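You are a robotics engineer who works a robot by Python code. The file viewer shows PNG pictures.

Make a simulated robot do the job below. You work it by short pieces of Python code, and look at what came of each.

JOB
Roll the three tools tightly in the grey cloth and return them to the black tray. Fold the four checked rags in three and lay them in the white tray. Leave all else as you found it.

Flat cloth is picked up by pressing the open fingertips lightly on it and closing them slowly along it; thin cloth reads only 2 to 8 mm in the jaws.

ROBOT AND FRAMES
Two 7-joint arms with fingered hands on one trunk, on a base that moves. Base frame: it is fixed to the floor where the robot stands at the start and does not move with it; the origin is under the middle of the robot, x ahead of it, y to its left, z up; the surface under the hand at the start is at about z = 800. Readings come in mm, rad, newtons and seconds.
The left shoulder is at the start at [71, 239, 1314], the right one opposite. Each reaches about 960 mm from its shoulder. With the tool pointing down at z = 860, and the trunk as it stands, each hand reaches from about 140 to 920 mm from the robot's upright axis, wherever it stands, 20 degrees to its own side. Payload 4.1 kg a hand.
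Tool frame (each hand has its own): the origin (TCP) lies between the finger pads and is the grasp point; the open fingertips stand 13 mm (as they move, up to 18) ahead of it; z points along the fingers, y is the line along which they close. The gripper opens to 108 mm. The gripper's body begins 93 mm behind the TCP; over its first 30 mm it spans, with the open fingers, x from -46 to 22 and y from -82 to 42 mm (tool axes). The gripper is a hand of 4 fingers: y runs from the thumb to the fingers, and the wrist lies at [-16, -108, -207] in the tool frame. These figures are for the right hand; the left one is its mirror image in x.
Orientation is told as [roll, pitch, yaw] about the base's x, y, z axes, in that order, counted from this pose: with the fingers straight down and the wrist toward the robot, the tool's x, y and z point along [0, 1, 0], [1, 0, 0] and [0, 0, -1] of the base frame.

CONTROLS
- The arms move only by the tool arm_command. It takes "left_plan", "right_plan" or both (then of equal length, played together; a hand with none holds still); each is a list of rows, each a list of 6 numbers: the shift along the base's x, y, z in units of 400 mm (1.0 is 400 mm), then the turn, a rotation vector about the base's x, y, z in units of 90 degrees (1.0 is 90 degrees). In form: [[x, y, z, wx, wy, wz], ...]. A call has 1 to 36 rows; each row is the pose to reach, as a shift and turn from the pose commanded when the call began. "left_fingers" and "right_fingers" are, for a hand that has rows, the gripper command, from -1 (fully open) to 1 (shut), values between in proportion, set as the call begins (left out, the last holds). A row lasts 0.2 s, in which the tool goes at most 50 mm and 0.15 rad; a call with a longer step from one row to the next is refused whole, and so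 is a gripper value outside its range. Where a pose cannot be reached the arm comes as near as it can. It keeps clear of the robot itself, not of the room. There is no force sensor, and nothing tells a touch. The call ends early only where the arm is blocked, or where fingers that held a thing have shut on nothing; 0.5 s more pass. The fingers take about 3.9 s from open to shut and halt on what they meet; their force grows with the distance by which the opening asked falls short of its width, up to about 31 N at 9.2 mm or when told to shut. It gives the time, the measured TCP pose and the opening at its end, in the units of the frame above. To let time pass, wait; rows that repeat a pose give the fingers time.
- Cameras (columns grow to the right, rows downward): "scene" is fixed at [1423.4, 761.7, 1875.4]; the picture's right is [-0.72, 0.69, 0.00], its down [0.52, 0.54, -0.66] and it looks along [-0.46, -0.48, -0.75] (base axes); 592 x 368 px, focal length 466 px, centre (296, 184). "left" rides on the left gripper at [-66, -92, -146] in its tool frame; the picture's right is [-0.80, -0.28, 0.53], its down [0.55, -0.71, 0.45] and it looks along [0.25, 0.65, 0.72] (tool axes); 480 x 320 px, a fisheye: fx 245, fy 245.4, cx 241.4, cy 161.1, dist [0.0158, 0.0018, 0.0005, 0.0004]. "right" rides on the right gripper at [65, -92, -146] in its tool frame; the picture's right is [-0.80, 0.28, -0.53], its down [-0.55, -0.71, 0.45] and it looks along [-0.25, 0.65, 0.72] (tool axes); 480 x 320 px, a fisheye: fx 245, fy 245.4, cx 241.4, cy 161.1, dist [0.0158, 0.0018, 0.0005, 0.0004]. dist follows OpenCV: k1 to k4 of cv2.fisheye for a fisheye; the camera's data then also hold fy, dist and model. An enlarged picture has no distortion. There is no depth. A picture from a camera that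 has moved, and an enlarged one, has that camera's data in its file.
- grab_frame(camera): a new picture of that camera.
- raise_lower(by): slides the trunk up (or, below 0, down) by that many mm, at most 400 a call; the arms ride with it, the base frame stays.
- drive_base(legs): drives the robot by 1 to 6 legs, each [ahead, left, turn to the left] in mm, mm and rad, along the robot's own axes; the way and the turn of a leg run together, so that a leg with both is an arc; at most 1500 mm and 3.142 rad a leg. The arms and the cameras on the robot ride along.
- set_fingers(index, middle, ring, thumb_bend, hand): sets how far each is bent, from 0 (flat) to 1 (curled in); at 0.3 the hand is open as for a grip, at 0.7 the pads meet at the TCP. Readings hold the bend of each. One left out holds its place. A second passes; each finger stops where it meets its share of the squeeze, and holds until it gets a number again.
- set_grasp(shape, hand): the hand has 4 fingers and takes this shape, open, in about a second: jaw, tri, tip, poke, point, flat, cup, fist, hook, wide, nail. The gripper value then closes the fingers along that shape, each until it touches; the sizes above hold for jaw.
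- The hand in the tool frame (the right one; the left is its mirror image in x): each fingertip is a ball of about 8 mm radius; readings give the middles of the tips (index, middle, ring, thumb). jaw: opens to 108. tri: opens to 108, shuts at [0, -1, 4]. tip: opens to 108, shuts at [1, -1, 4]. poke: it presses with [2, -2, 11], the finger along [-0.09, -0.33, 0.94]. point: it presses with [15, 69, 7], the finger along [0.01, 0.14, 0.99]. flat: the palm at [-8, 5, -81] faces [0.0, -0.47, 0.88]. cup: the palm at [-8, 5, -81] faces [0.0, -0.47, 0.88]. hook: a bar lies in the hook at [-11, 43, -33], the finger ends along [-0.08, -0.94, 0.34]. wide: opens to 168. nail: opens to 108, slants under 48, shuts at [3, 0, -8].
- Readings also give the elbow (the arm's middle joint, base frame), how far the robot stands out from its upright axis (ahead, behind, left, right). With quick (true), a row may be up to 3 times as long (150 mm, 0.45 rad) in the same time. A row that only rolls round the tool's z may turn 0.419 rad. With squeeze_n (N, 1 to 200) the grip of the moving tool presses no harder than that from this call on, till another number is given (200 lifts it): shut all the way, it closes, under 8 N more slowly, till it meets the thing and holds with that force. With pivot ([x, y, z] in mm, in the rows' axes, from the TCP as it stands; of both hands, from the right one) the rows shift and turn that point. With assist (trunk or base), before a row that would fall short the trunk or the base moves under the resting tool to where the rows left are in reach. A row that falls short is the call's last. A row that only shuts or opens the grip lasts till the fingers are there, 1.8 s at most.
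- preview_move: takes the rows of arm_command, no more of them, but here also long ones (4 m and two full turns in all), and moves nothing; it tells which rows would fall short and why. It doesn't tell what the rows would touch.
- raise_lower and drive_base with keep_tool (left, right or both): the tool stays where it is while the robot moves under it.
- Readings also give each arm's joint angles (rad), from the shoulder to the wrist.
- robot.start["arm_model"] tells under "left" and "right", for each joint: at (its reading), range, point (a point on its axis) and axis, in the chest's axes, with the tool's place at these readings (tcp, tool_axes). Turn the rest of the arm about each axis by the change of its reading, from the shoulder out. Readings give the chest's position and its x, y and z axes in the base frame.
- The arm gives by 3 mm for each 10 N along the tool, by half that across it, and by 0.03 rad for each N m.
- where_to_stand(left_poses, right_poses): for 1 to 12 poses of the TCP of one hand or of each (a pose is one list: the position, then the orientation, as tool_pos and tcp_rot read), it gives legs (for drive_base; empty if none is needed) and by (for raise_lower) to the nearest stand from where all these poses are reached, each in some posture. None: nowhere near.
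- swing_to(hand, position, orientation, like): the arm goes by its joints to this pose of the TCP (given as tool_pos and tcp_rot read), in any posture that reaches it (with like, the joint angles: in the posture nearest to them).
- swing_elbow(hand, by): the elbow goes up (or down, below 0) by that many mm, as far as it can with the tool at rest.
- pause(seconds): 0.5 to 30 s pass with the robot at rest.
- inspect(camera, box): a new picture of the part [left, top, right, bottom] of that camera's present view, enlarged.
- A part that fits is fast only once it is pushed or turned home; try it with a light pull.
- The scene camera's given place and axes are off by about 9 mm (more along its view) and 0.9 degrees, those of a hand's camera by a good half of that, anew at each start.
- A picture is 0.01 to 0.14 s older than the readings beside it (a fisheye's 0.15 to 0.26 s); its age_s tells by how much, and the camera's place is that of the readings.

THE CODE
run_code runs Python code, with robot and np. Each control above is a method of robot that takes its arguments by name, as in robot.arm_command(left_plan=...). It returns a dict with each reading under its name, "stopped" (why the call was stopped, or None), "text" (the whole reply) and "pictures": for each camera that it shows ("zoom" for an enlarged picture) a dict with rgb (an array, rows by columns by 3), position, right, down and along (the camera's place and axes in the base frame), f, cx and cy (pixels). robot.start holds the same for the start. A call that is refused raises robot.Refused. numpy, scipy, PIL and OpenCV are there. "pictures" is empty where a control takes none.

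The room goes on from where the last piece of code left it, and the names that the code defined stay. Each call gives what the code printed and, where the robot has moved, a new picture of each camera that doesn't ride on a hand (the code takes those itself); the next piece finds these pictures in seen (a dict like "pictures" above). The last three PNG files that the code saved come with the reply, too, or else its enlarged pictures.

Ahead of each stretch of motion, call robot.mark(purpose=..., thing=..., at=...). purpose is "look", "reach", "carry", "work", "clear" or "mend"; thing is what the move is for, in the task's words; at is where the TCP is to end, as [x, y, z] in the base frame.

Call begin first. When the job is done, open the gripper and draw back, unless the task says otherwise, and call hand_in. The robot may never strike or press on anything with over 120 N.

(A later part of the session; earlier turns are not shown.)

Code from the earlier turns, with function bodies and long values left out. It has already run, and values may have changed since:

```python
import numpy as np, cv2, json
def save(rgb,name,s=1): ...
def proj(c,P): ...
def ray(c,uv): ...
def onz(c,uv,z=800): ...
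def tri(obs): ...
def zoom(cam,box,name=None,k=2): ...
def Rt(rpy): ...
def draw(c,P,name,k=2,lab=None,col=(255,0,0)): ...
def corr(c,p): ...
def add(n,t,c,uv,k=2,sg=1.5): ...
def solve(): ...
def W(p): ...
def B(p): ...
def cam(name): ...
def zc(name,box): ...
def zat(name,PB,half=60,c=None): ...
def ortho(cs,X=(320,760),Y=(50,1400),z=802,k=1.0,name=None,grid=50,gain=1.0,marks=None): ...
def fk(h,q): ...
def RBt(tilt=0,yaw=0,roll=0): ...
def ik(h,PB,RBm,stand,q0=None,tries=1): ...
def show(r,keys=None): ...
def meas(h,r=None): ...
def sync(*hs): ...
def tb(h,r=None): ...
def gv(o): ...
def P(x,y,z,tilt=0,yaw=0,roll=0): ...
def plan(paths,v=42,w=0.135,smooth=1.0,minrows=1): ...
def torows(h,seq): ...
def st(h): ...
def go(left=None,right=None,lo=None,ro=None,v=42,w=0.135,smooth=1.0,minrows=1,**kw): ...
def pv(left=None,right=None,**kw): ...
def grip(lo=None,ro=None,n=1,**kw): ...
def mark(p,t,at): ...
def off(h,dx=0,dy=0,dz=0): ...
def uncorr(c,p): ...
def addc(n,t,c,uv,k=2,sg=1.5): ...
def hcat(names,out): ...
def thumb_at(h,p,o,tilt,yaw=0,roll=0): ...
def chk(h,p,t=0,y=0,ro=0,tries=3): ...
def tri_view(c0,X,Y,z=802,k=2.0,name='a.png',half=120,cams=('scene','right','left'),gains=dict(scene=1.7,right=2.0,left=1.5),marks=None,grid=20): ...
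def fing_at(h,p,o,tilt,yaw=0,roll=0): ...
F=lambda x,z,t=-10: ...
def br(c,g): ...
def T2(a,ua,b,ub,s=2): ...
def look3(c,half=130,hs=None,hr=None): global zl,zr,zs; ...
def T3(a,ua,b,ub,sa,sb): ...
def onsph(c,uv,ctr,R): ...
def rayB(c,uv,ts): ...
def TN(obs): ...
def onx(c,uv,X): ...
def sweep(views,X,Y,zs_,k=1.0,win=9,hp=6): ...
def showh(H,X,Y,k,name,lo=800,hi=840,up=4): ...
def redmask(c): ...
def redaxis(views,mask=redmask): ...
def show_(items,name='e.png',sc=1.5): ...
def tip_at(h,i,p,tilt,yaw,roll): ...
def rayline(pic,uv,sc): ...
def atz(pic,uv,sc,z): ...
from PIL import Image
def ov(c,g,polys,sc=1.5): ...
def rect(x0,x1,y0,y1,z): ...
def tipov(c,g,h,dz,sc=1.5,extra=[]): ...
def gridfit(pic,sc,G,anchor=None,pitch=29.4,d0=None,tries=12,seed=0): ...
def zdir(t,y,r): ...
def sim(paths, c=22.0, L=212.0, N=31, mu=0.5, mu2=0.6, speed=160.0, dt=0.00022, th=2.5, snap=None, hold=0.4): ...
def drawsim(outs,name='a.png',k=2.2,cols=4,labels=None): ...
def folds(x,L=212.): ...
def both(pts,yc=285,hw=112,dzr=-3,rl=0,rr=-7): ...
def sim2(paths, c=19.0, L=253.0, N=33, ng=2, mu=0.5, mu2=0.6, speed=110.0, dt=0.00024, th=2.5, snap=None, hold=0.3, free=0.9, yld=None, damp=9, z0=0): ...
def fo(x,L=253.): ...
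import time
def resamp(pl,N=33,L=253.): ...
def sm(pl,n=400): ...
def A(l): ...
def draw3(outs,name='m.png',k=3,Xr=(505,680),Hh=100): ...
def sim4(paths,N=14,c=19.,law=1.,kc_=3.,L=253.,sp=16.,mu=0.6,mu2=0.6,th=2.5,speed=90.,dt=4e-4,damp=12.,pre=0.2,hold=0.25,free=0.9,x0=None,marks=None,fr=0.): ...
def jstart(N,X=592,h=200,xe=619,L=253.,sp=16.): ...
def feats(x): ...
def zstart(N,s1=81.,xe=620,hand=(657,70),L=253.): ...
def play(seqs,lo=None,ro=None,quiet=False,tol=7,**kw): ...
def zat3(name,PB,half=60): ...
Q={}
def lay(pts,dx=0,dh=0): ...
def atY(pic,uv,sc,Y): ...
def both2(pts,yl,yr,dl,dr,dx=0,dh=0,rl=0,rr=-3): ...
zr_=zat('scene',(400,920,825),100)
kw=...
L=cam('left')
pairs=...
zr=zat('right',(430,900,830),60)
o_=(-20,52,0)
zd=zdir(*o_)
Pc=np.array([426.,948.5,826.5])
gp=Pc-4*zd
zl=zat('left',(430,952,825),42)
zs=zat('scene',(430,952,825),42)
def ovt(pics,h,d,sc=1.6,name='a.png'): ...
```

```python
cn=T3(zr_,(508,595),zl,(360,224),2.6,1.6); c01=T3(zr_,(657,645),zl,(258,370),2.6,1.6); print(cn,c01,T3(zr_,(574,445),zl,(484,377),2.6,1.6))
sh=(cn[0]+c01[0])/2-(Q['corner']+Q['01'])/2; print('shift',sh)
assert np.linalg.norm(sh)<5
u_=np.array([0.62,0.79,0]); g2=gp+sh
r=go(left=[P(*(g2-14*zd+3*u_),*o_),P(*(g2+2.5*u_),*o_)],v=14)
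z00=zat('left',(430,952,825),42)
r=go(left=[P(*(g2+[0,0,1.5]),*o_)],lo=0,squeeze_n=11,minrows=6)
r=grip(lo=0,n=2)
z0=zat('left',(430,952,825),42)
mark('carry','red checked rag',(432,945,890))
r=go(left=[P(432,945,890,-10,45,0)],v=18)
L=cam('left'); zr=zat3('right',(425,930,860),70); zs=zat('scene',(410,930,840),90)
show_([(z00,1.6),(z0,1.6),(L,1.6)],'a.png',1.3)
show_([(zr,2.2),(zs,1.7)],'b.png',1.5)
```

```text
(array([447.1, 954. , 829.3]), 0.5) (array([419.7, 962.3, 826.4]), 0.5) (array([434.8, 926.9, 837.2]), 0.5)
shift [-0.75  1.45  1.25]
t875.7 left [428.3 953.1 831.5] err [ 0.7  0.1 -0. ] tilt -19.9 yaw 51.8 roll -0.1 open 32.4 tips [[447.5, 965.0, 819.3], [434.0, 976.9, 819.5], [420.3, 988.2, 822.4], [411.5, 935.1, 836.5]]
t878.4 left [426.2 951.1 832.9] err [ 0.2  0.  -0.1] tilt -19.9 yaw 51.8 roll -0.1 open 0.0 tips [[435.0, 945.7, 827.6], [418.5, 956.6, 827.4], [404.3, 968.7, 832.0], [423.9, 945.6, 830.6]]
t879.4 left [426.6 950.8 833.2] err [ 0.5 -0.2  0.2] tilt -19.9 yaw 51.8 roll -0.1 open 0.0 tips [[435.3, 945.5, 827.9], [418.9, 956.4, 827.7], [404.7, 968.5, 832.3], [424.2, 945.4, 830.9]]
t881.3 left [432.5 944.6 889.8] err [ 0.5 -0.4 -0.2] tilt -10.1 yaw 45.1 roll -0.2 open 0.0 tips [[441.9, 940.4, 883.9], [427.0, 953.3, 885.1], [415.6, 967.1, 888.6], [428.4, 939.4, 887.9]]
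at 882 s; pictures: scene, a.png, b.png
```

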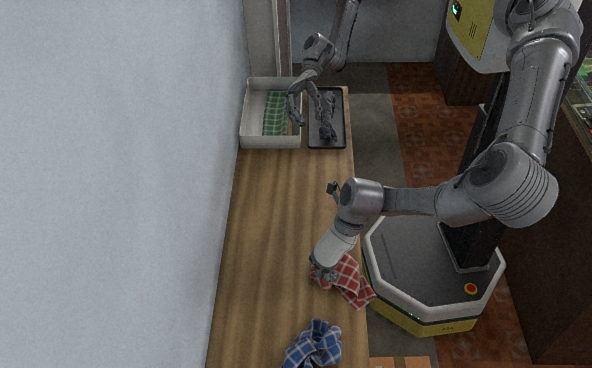

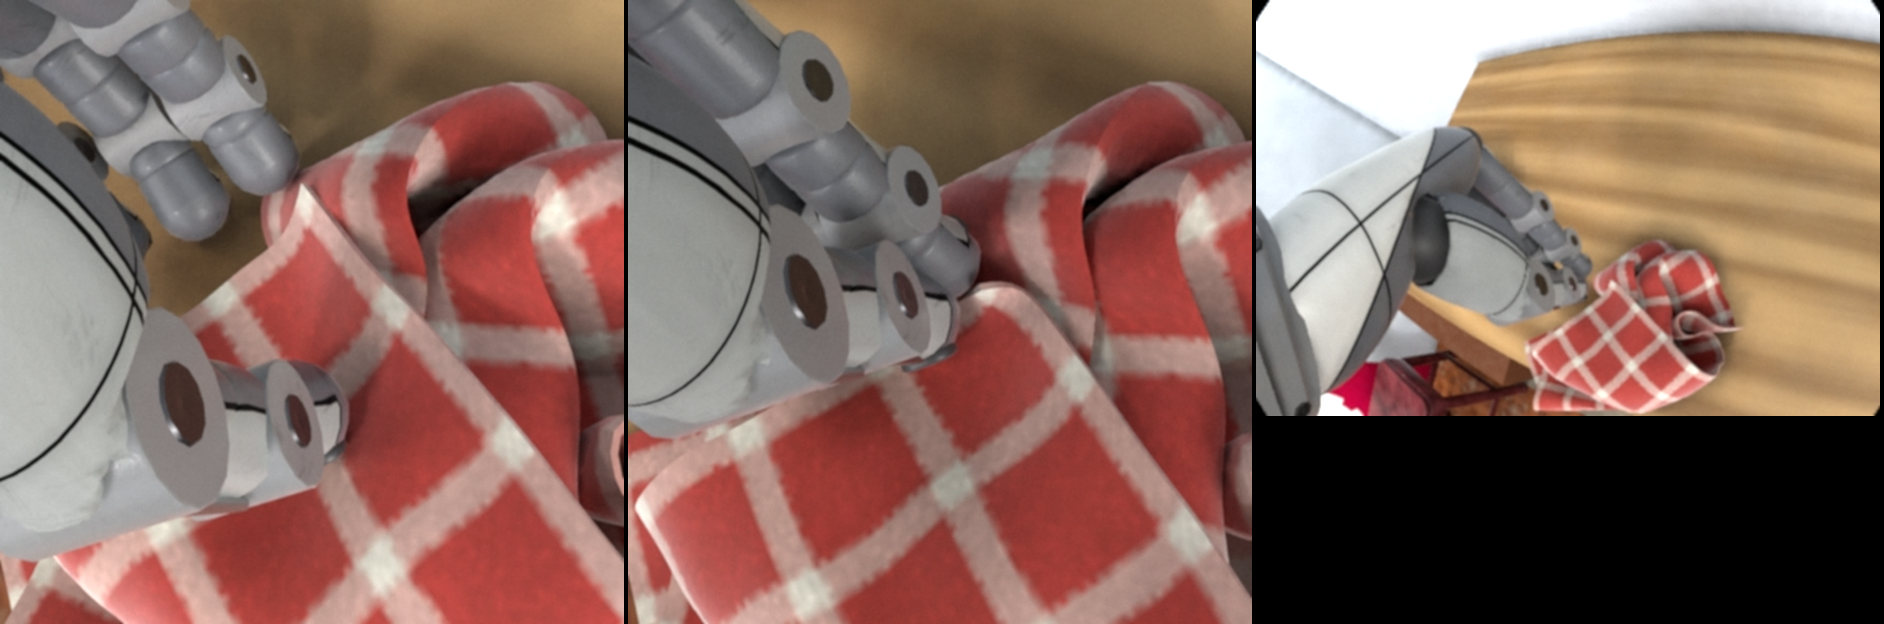

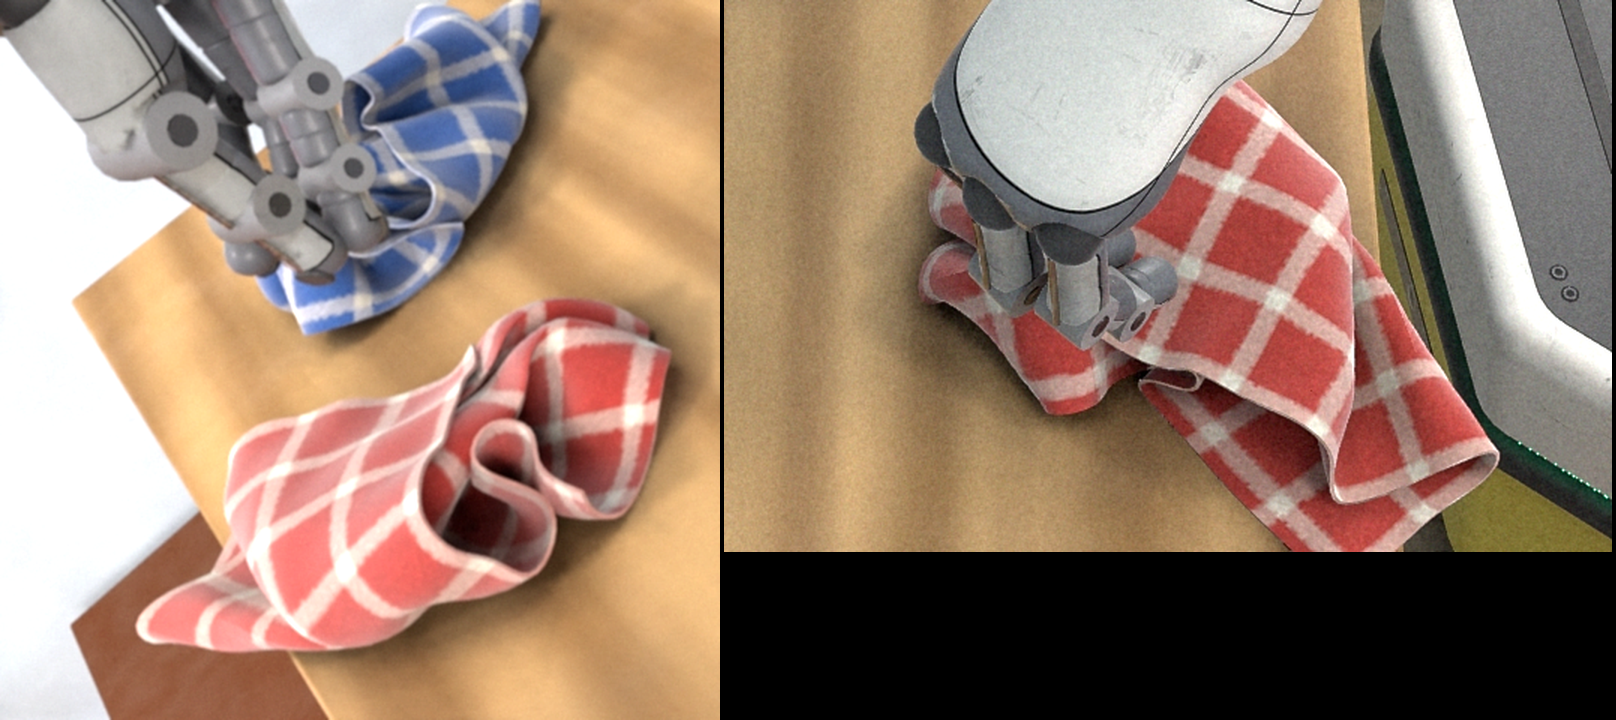

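```python
zl=zat('left',(420,915,828),62); zr=zat3('right',(425,900,828),60)
show_([(zl,1.6),(zr,2.2)],'a.png',2)
zs=zat('scene',(410,930,830),70); show_([(zs,1.7)],'b.png',2.4)
```

```text
at 885 s; pictures: a.png, b.png
```

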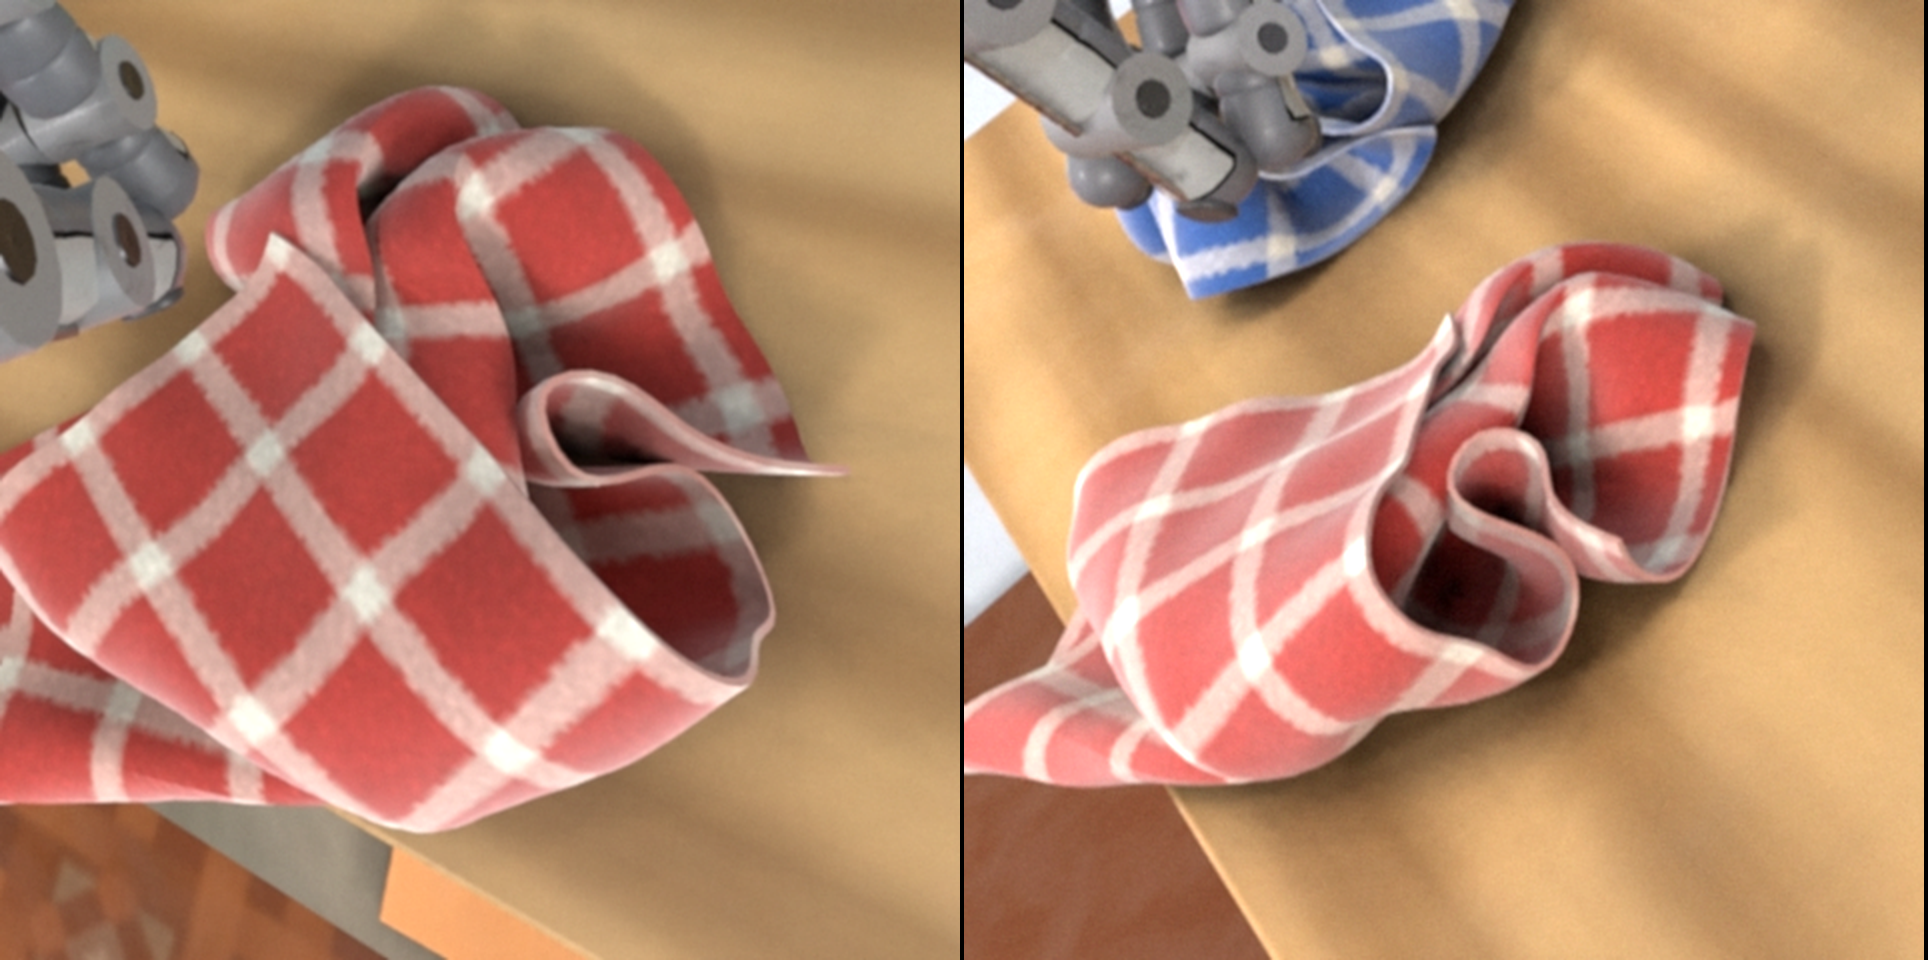

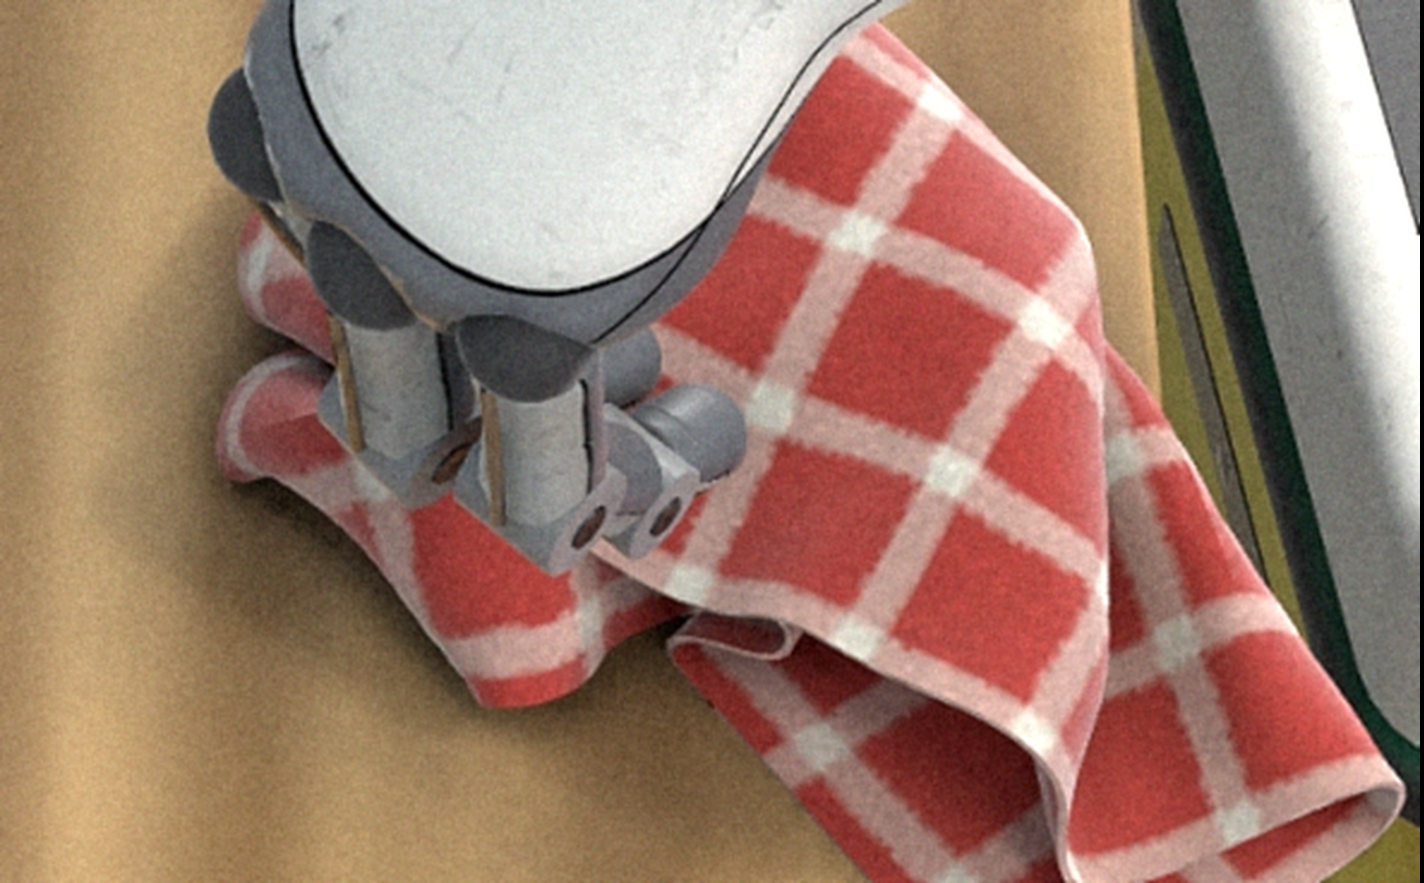

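```python
print('corner',T3(zl,(275,233),zr,(1449-964,314),2,2))
print('00',T3(zl,(280,255),zr,(1443-964,335),2,2))
for k,(a,b) in {'01':((191,348),(690,583)),'11':((265,453),(770,408)),'02':((77,440),(857,638)),'12':((149,566),(947,473)),'21':((366,596),(857,232))}.items(): print(k,T3(zl,a,zs,b,2,2.4))
print('10',T3(zl,(368,343),zr,(1428-964,385),2,2))
print('lobe',T3(zl,(312,160),zs,(375,490),2,2.4),T3(zl,(208,240),zs,(485,708),2,2.4))
for z in (805,812,820): print(z,atz(zs,(670,650),2.4,z).round(),atz(zs,(795,635),2.4,z).round(),atz(zs,(590,680),2.4,z).round())
for t in (-30,-45): pv(left=[P(436,965,860,t,55,0),P(436,965,825,t,55,0),P(424,948,845,t,55,0)])
```

```text
corner (array([438.8, 941.6, 829.9]), 1.9)
00 (array([435. , 940.1, 827.9]), 1.9)
01 (array([413.3, 953.5, 826.9]), 0.8)
11 (array([401.5, 929.8, 835.4]), 0.7)
02 (array([390.2, 967.1, 836.4]), 0.6)
12 (array([376.7, 943.2, 840.9]), 0.5)
21 (array([388.2, 904.5, 842.3]), 0.6)
10 (array([425.6, 917.1, 833.8]), 1.0)
lobe (array([457.2, 939.3, 827.2]), 0.4) (array([438.5, 964.5, 809.6]), 3.1)
805 [414. 952. 805.] [396. 949. 805.] [426. 957. 805.]
812 [415. 956. 812.] [396. 953. 812.] [426. 961. 812.]
820 [415. 960. 820.] [397. 958. 820.] [426. 965. 820.]
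every row is in reach
left fingertips at the last pose, as now bent (base frame): [[974.0, 362.0, 838.0], [969.0, 381.0, 840.0], [969.0, 399.0, 843.0], [965.0, 368.0, 845.0]]
every row is in reach
left fingertips at the last pose, as now bent (base frame): [[972.0, 362.0, 838.0], [968.0, 380.0, 840.0], [968.0, 399.0, 842.0], [965.0, 368.0, 846.0]]
at 887 s; pictures: scene
```

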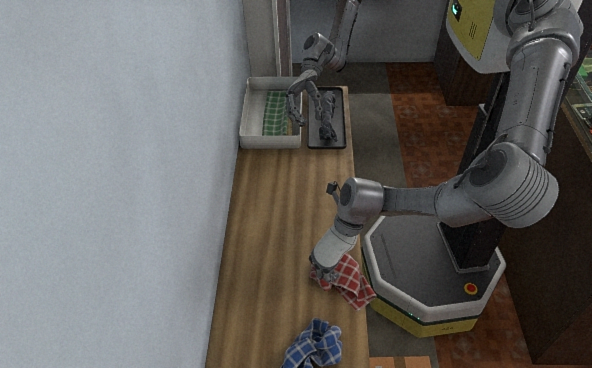

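```python
o_=(-35,56,0); u_=np.array([0.56,0.83,0]); s0=np.array([422.,947,834.5])
mark('mend','red checked rag',(413,933,846))
pv(left=[P(*(s0+[2,3,30]),*o_),P(*s0,*o_),P(*(s0-23*u_),*o_)])
r=go(left=[P(*(s0+[3,5,34]),*o_)],lo=35,v=12,minrows=4)
r=go(left=[P(*(s0+[1,1,10]),*o_),P(*s0,*o_),P(*(s0-23*u_),*o_),P(*(s0-24*u_+[0,0,13]),*o_)],v=9)
z0=zat('left',(420,940,835),45); zr=zat3('right',(420,935,835),45); zs=zat('scene',(410,950,830),50)
show_([(z0,1.6),(zr,2.2),(zs,1.7)],'a.png',1.2)
```

```text
every row is in reach
left fingertips at the last pose, as now bent (base frame): [[949.0, 358.0, 827.0], [944.0, 377.0, 829.0], [943.0, 395.0, 832.0], [940.0, 364.0, 835.0]]
t889.1 left [425.5 951.7 868.6] err [ 0.5 -0.3  0.1] tilt -35.0 yaw 55.8 roll -0.3 open 34.2 tips [[444.2, 961.8, 849.8], [427.6, 972.6, 850.9], [413.5, 983.9, 854.7], [411.4, 935.0, 880.4]]
t891.4 left [409.1 927.1 847.4] err [ 0.5  0.  -0.1] tilt -34.9 yaw 55.9 roll -0.2 open 34.2 tips [[426.7, 936.4, 829.2], [411.2, 948.1, 829.8], [397.1, 959.3, 833.6], [394.9, 910.3, 859.2]]
at 891 s; pictures: scene, a.png
```

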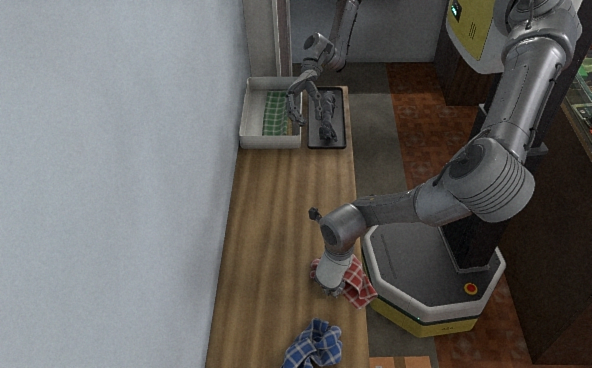

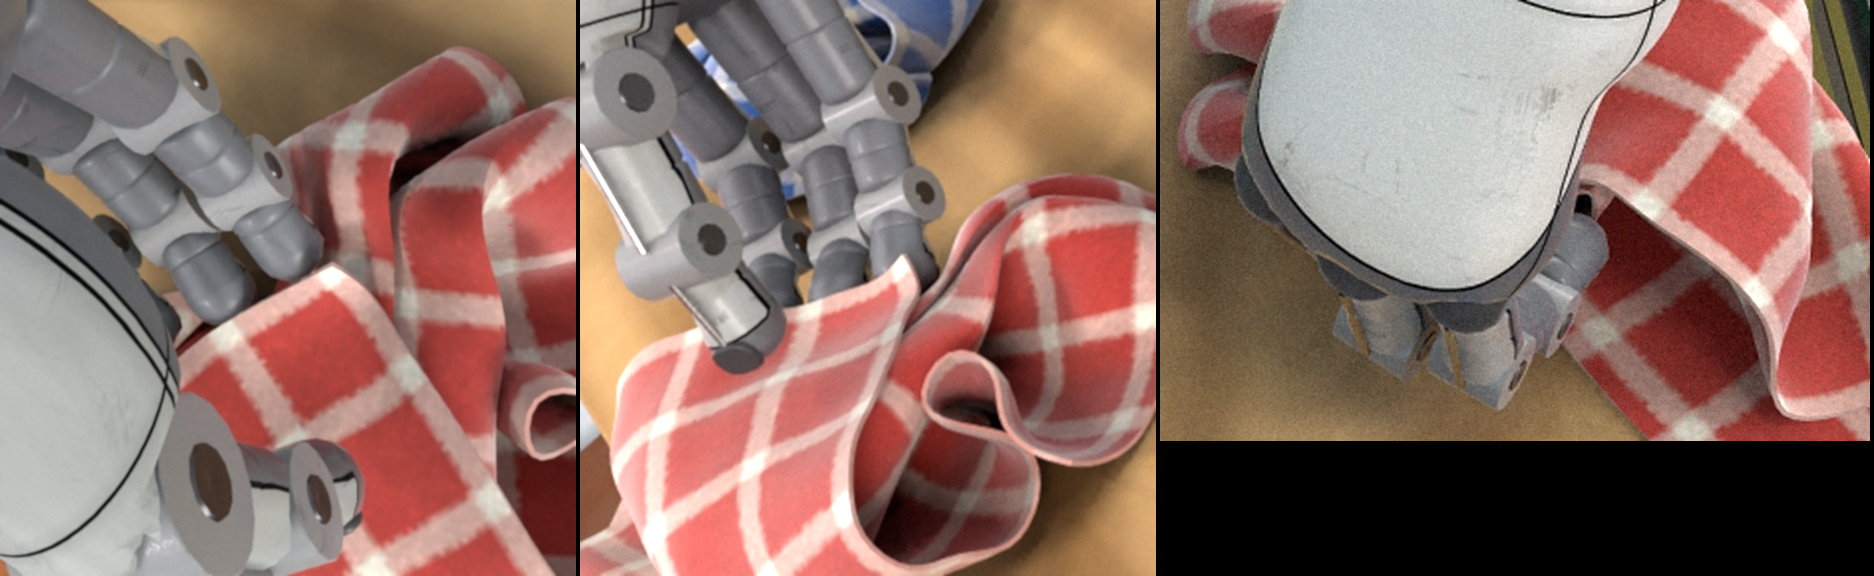

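```python
s=1.2
for k,(a,b) in {'corner':((331,264),(325,256)),'00':((335,280),(325,280)),'01':((226,340),(232,312)),'10':((404,376),(305,365)),'11':((288,437),(210,397)),'20':((487,502),(262,440))}.items(): print(k,T3(z0,a,zr,b,s,s))
print(tb('left'))
print('01 scene',T3(z0,(226,340),zs,(1578-1160,172),s,s))
```

```text
corner (array([427.6, 927.3, 837.2]), 1.4)
00 (array([423.8, 925.9, 832.8]), 1.5)
01 (array([402.8, 942.7, 834.7]), 0.9)
10 (array([408.9, 905.5, 829.6]), 2.9)
11 (array([387.4, 923. , 831.2]), 1.6)
20 (array([393.7, 880.9, 835.9]), 3.9)
[[426.75 936.41 829.16]
 [411.2  948.06 829.79]
 [397.09 959.35 833.59]
 [394.95 910.34 859.17]]
01 scene (array([398.7, 942. , 832.1]), 4.1)
at 891 s; pictures: none, as the robot has not moved
```

```python
o_=(-14,56,0)
r=go(left=[P(406.4,923.7,834,*o_)],v=8)
z00=zat('left',(415,935,830),45)
r=go(left=[P(413,933.5,831,*o_)],lo=0,squeeze_n=11,minrows=8)
r=grip(lo=0,n=1)
z0=zat('left',(415,935,830),45)
mark('carry','red checked rag',(425,930,890))
r=go(left=[P(425,930,890,-8,48,0)],v=18)
L=cam('left'); zr=zat3('right',(420,925,860),70); zs=zat('scene',(410,930,840),90)
show_([(z00,1.6),(z0,1.6),(L,1.6)],'a.png',1.3)
show_([(zr,2.2),(zs,1.7)],'b.png',1.5)
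```

```text
t892.7 left [407.  923.5 833.6] err [ 0.6 -0.2 -0.4] tilt -13.8 yaw 55.8 roll -0.1 open 34.2 tips [[427.4, 938.7, 821.9], [412.1, 948.7, 823.9], [397.2, 958.8, 827.9], [391.3, 904.5, 836.7]]
t896.7 left [413.2 933.2 831.3] err [ 0.2 -0.3  0.3] tilt -13.8 yaw 55.8 roll -0.1 open 0.0 tips [[420.0, 928.2, 827.3], [404.7, 938.6, 826.4], [391.2, 949.0, 830.2], [407.3, 924.1, 830.5]]
t897.4 left [413.2 933.2 831.3] err [ 0.2 -0.3  0.3] tilt -13.8 yaw 55.8 roll -0.1 open 0.0 tips [[420.0, 928.2, 827.3], [404.7, 938.6, 826.4], [391.2, 949.0, 830.2], [407.3, 924.1, 830.5]]
t898.9 left [425.4 929.7 890.1] err [ 0.4 -0.3  0.1] tilt -7.8 yaw 47.8 roll -0.2 open 0.0 tips [[431.7, 924.2, 886.1], [418.1, 936.7, 885.2], [405.9, 948.5, 889.1], [418.4, 921.7, 888.1]]
at 899 s; pictures: scene, a.png, b.png
```

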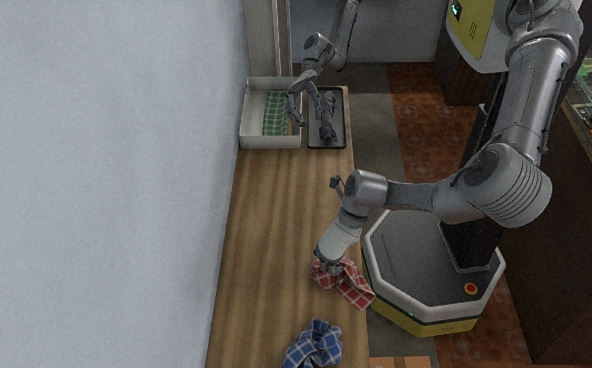

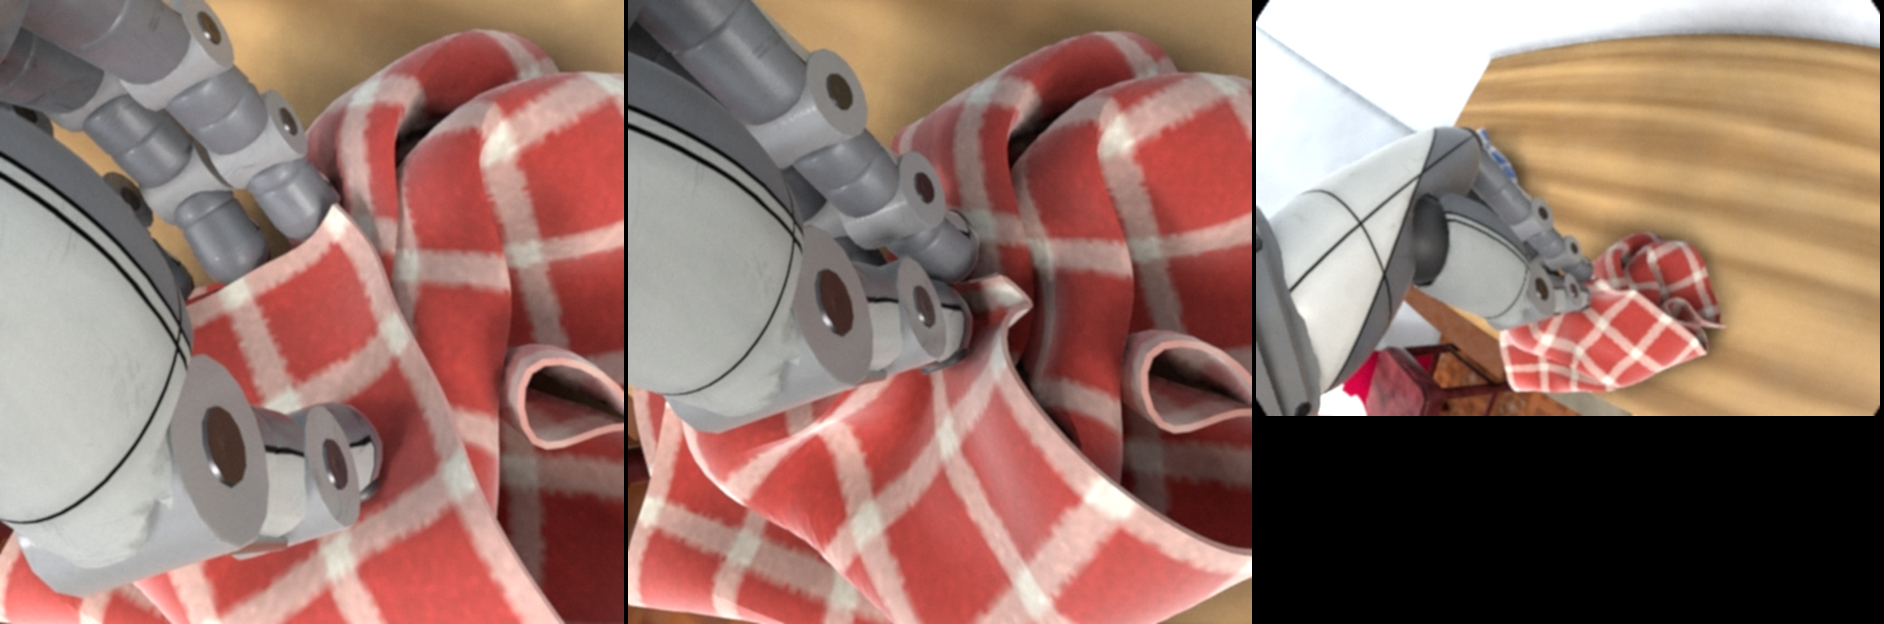

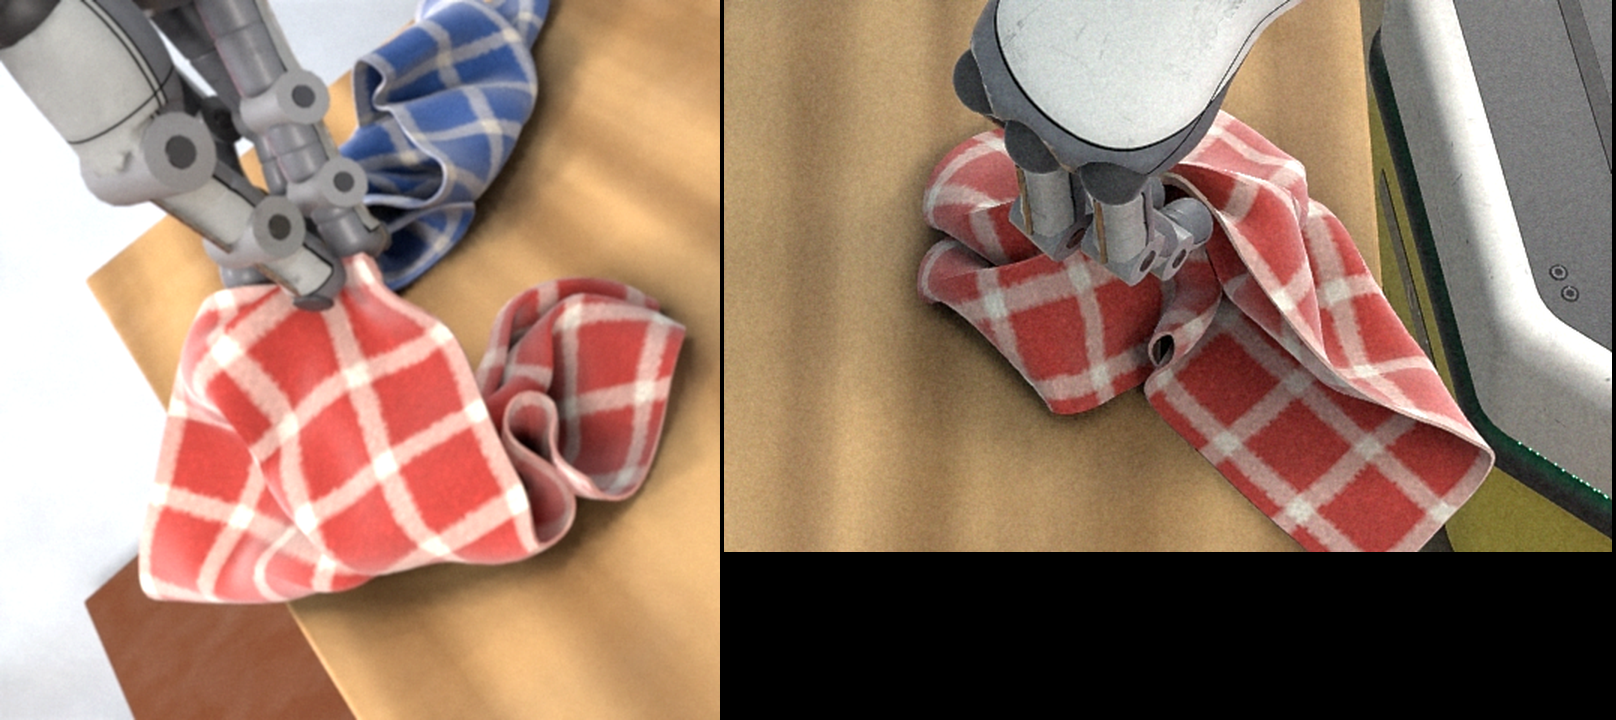

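```python
kw=dict(left=[P(440,922,1030,-2,30,0),P(470,890,1150,3,10,0),P(505,800,1190,8,-18,3),P(520,730,1190,8,-35,5)])
pv(**kw,v=32)
mark('carry','red checked rag',(520,730,1190))
r=go(**kw,v=32)
time.sleep(3.0)
L=cam('left'); R=cam('right'); zs=zat3('scene',(520,730,1030),130)
show_([(L,1.6),(R,2.2)],'a.png',2)
show_([(zs,1.7)],'b.png',2)
```

```text
every row is in reach
left fingertips at the last pose, as now bent (base frame): [[876.0, 145.0, 1185.0], [895.0, 149.0, 1186.0], [912.0, 153.0, 1191.0], [883.0, 159.0, 1184.0]]
t902.9 left [ 520.9  729.9 1190.6] err [ 0.9 -0.1  0.6] tilt 8.0 yaw -35.1 roll 4.8 open 0.0 tips [[517.4, 722.6, 1186.1], [528.1, 737.7, 1186.8], [536.8, 753.0, 1193.3], [512.5, 735.3, 1184.8]]
at 906 s; pictures: scene, a.png, b.png
```

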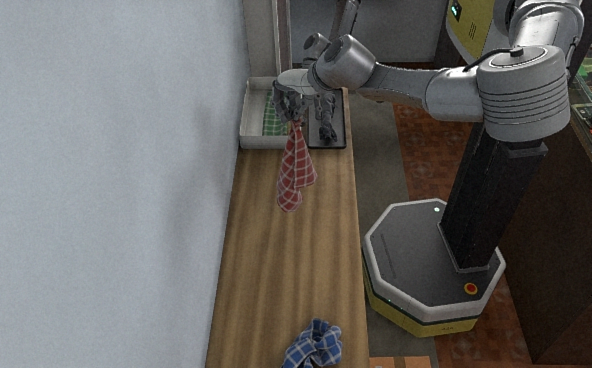

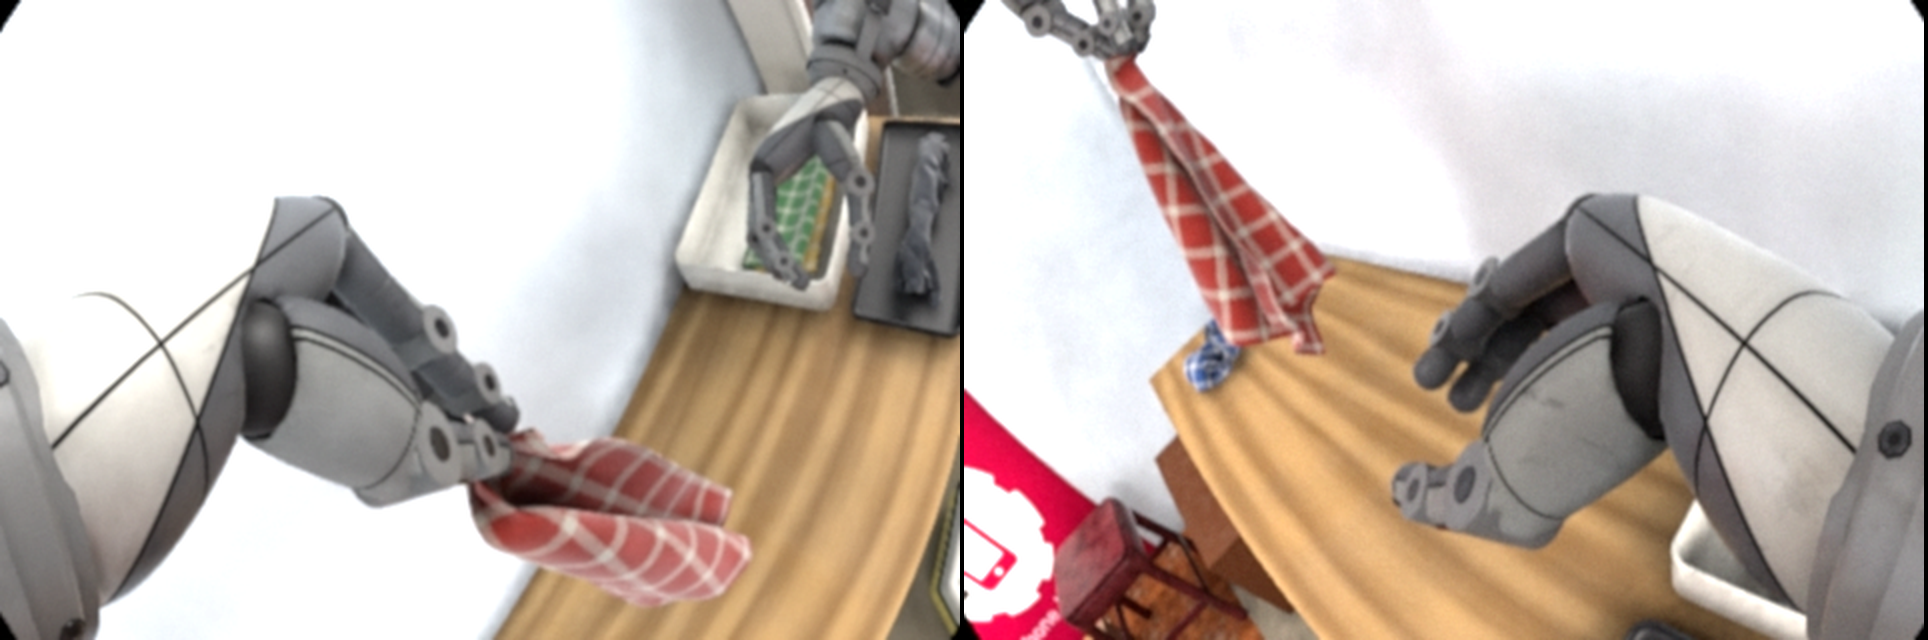

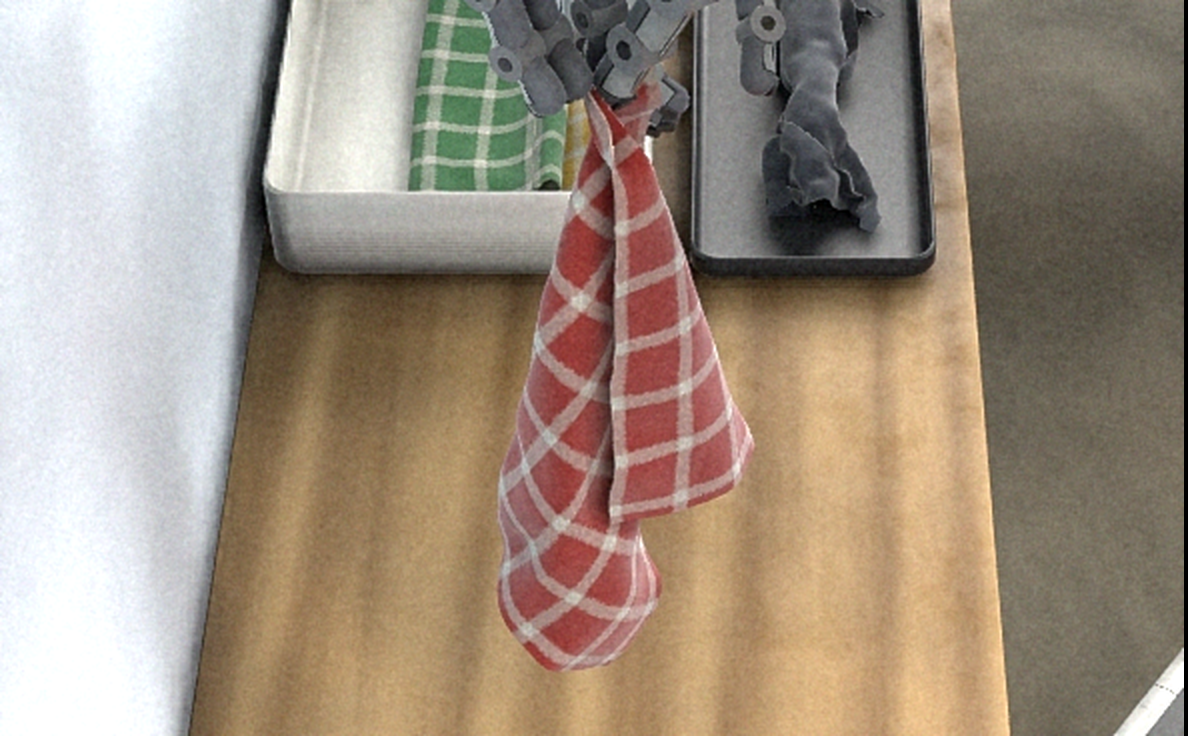

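```python
zr=zat3('right',(510,715,960),85); zl=zat3('left',(510,715,1000),75); zt=zat3('right',(520,730,1160),50)
show_([(zr,2.0),(zl,1.6)],'a.png',2); show_([(zt,2.0)],'b.png',1.5)
```

```text
at 908 s; pictures: a.png, b.png
```

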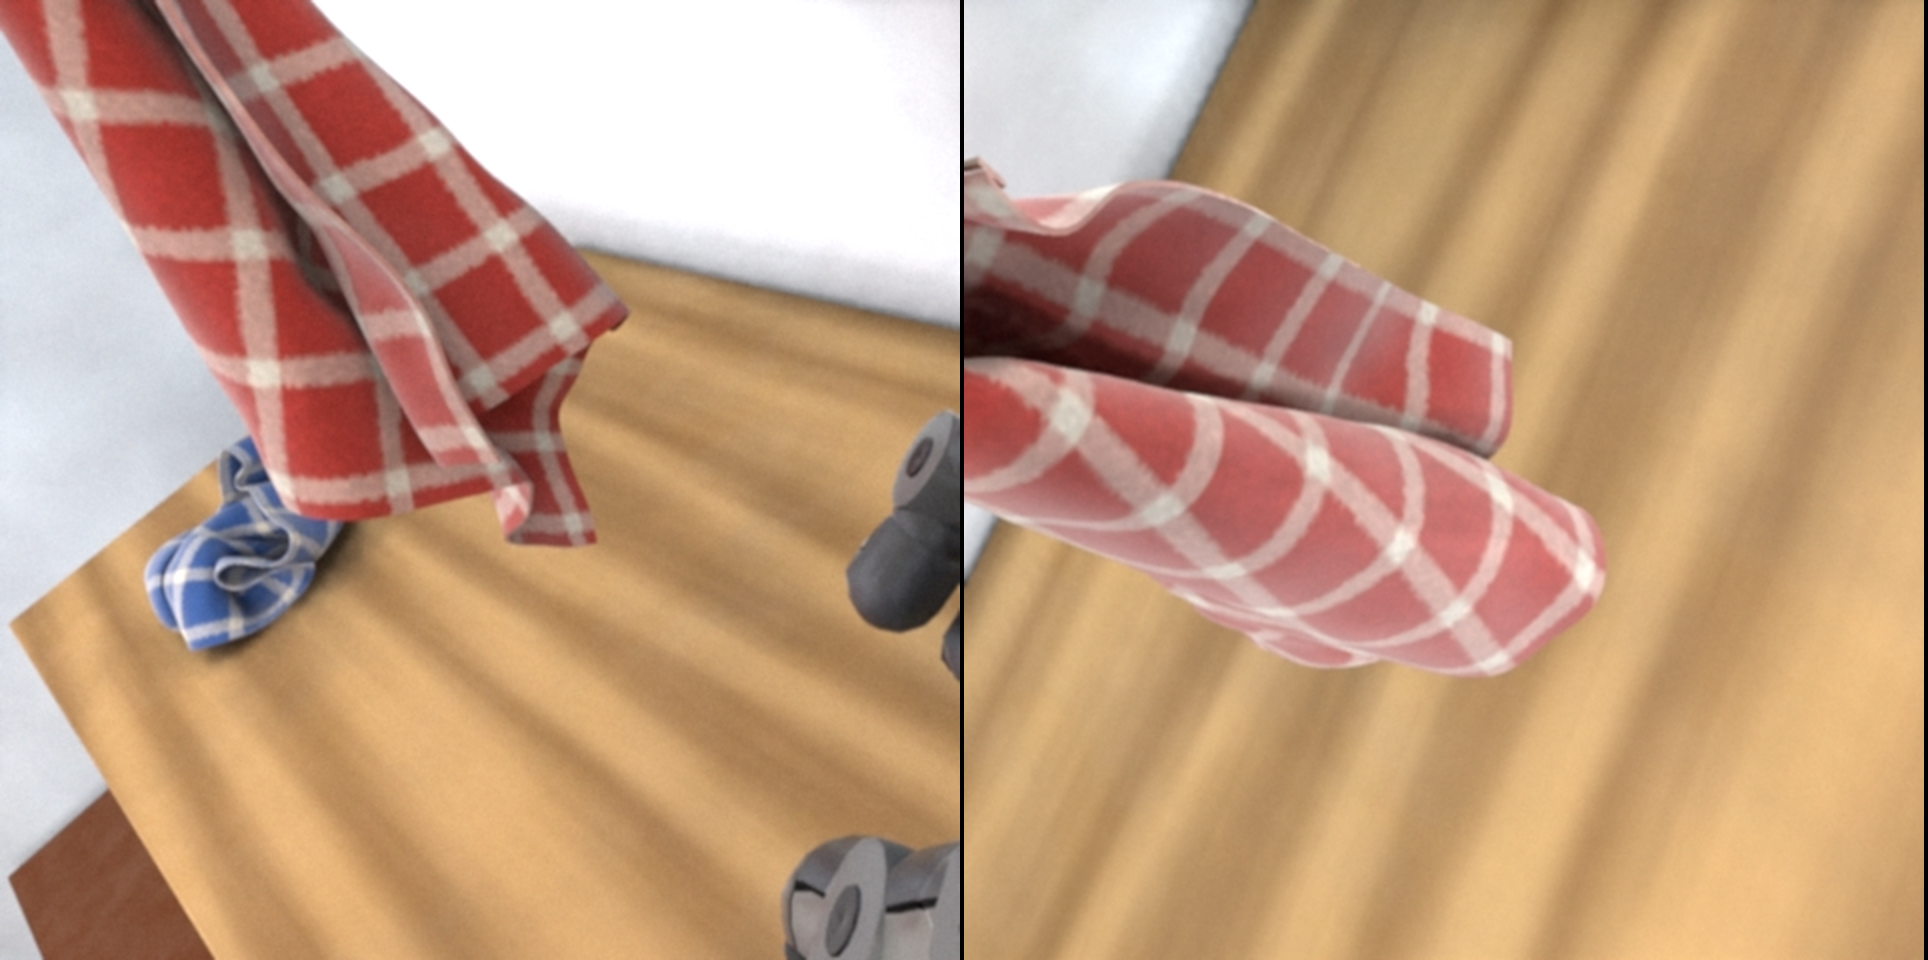

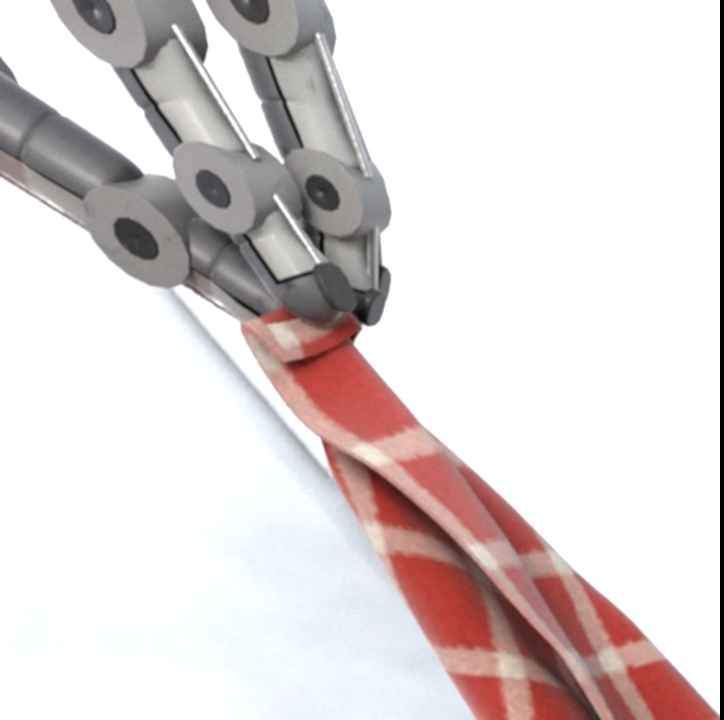

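```python
zr=zat3('right',(500,690,960),55); zl=zat3('left',(500,690,960),55); zs=zat3('scene',(520,740,930),75)
show_([(zr,2.0),(zl,1.6)],'a.png',2); show_([(zs,1.7)],'b.png',2)
```

```text
at 908 s; pictures: a.png, b.png
```

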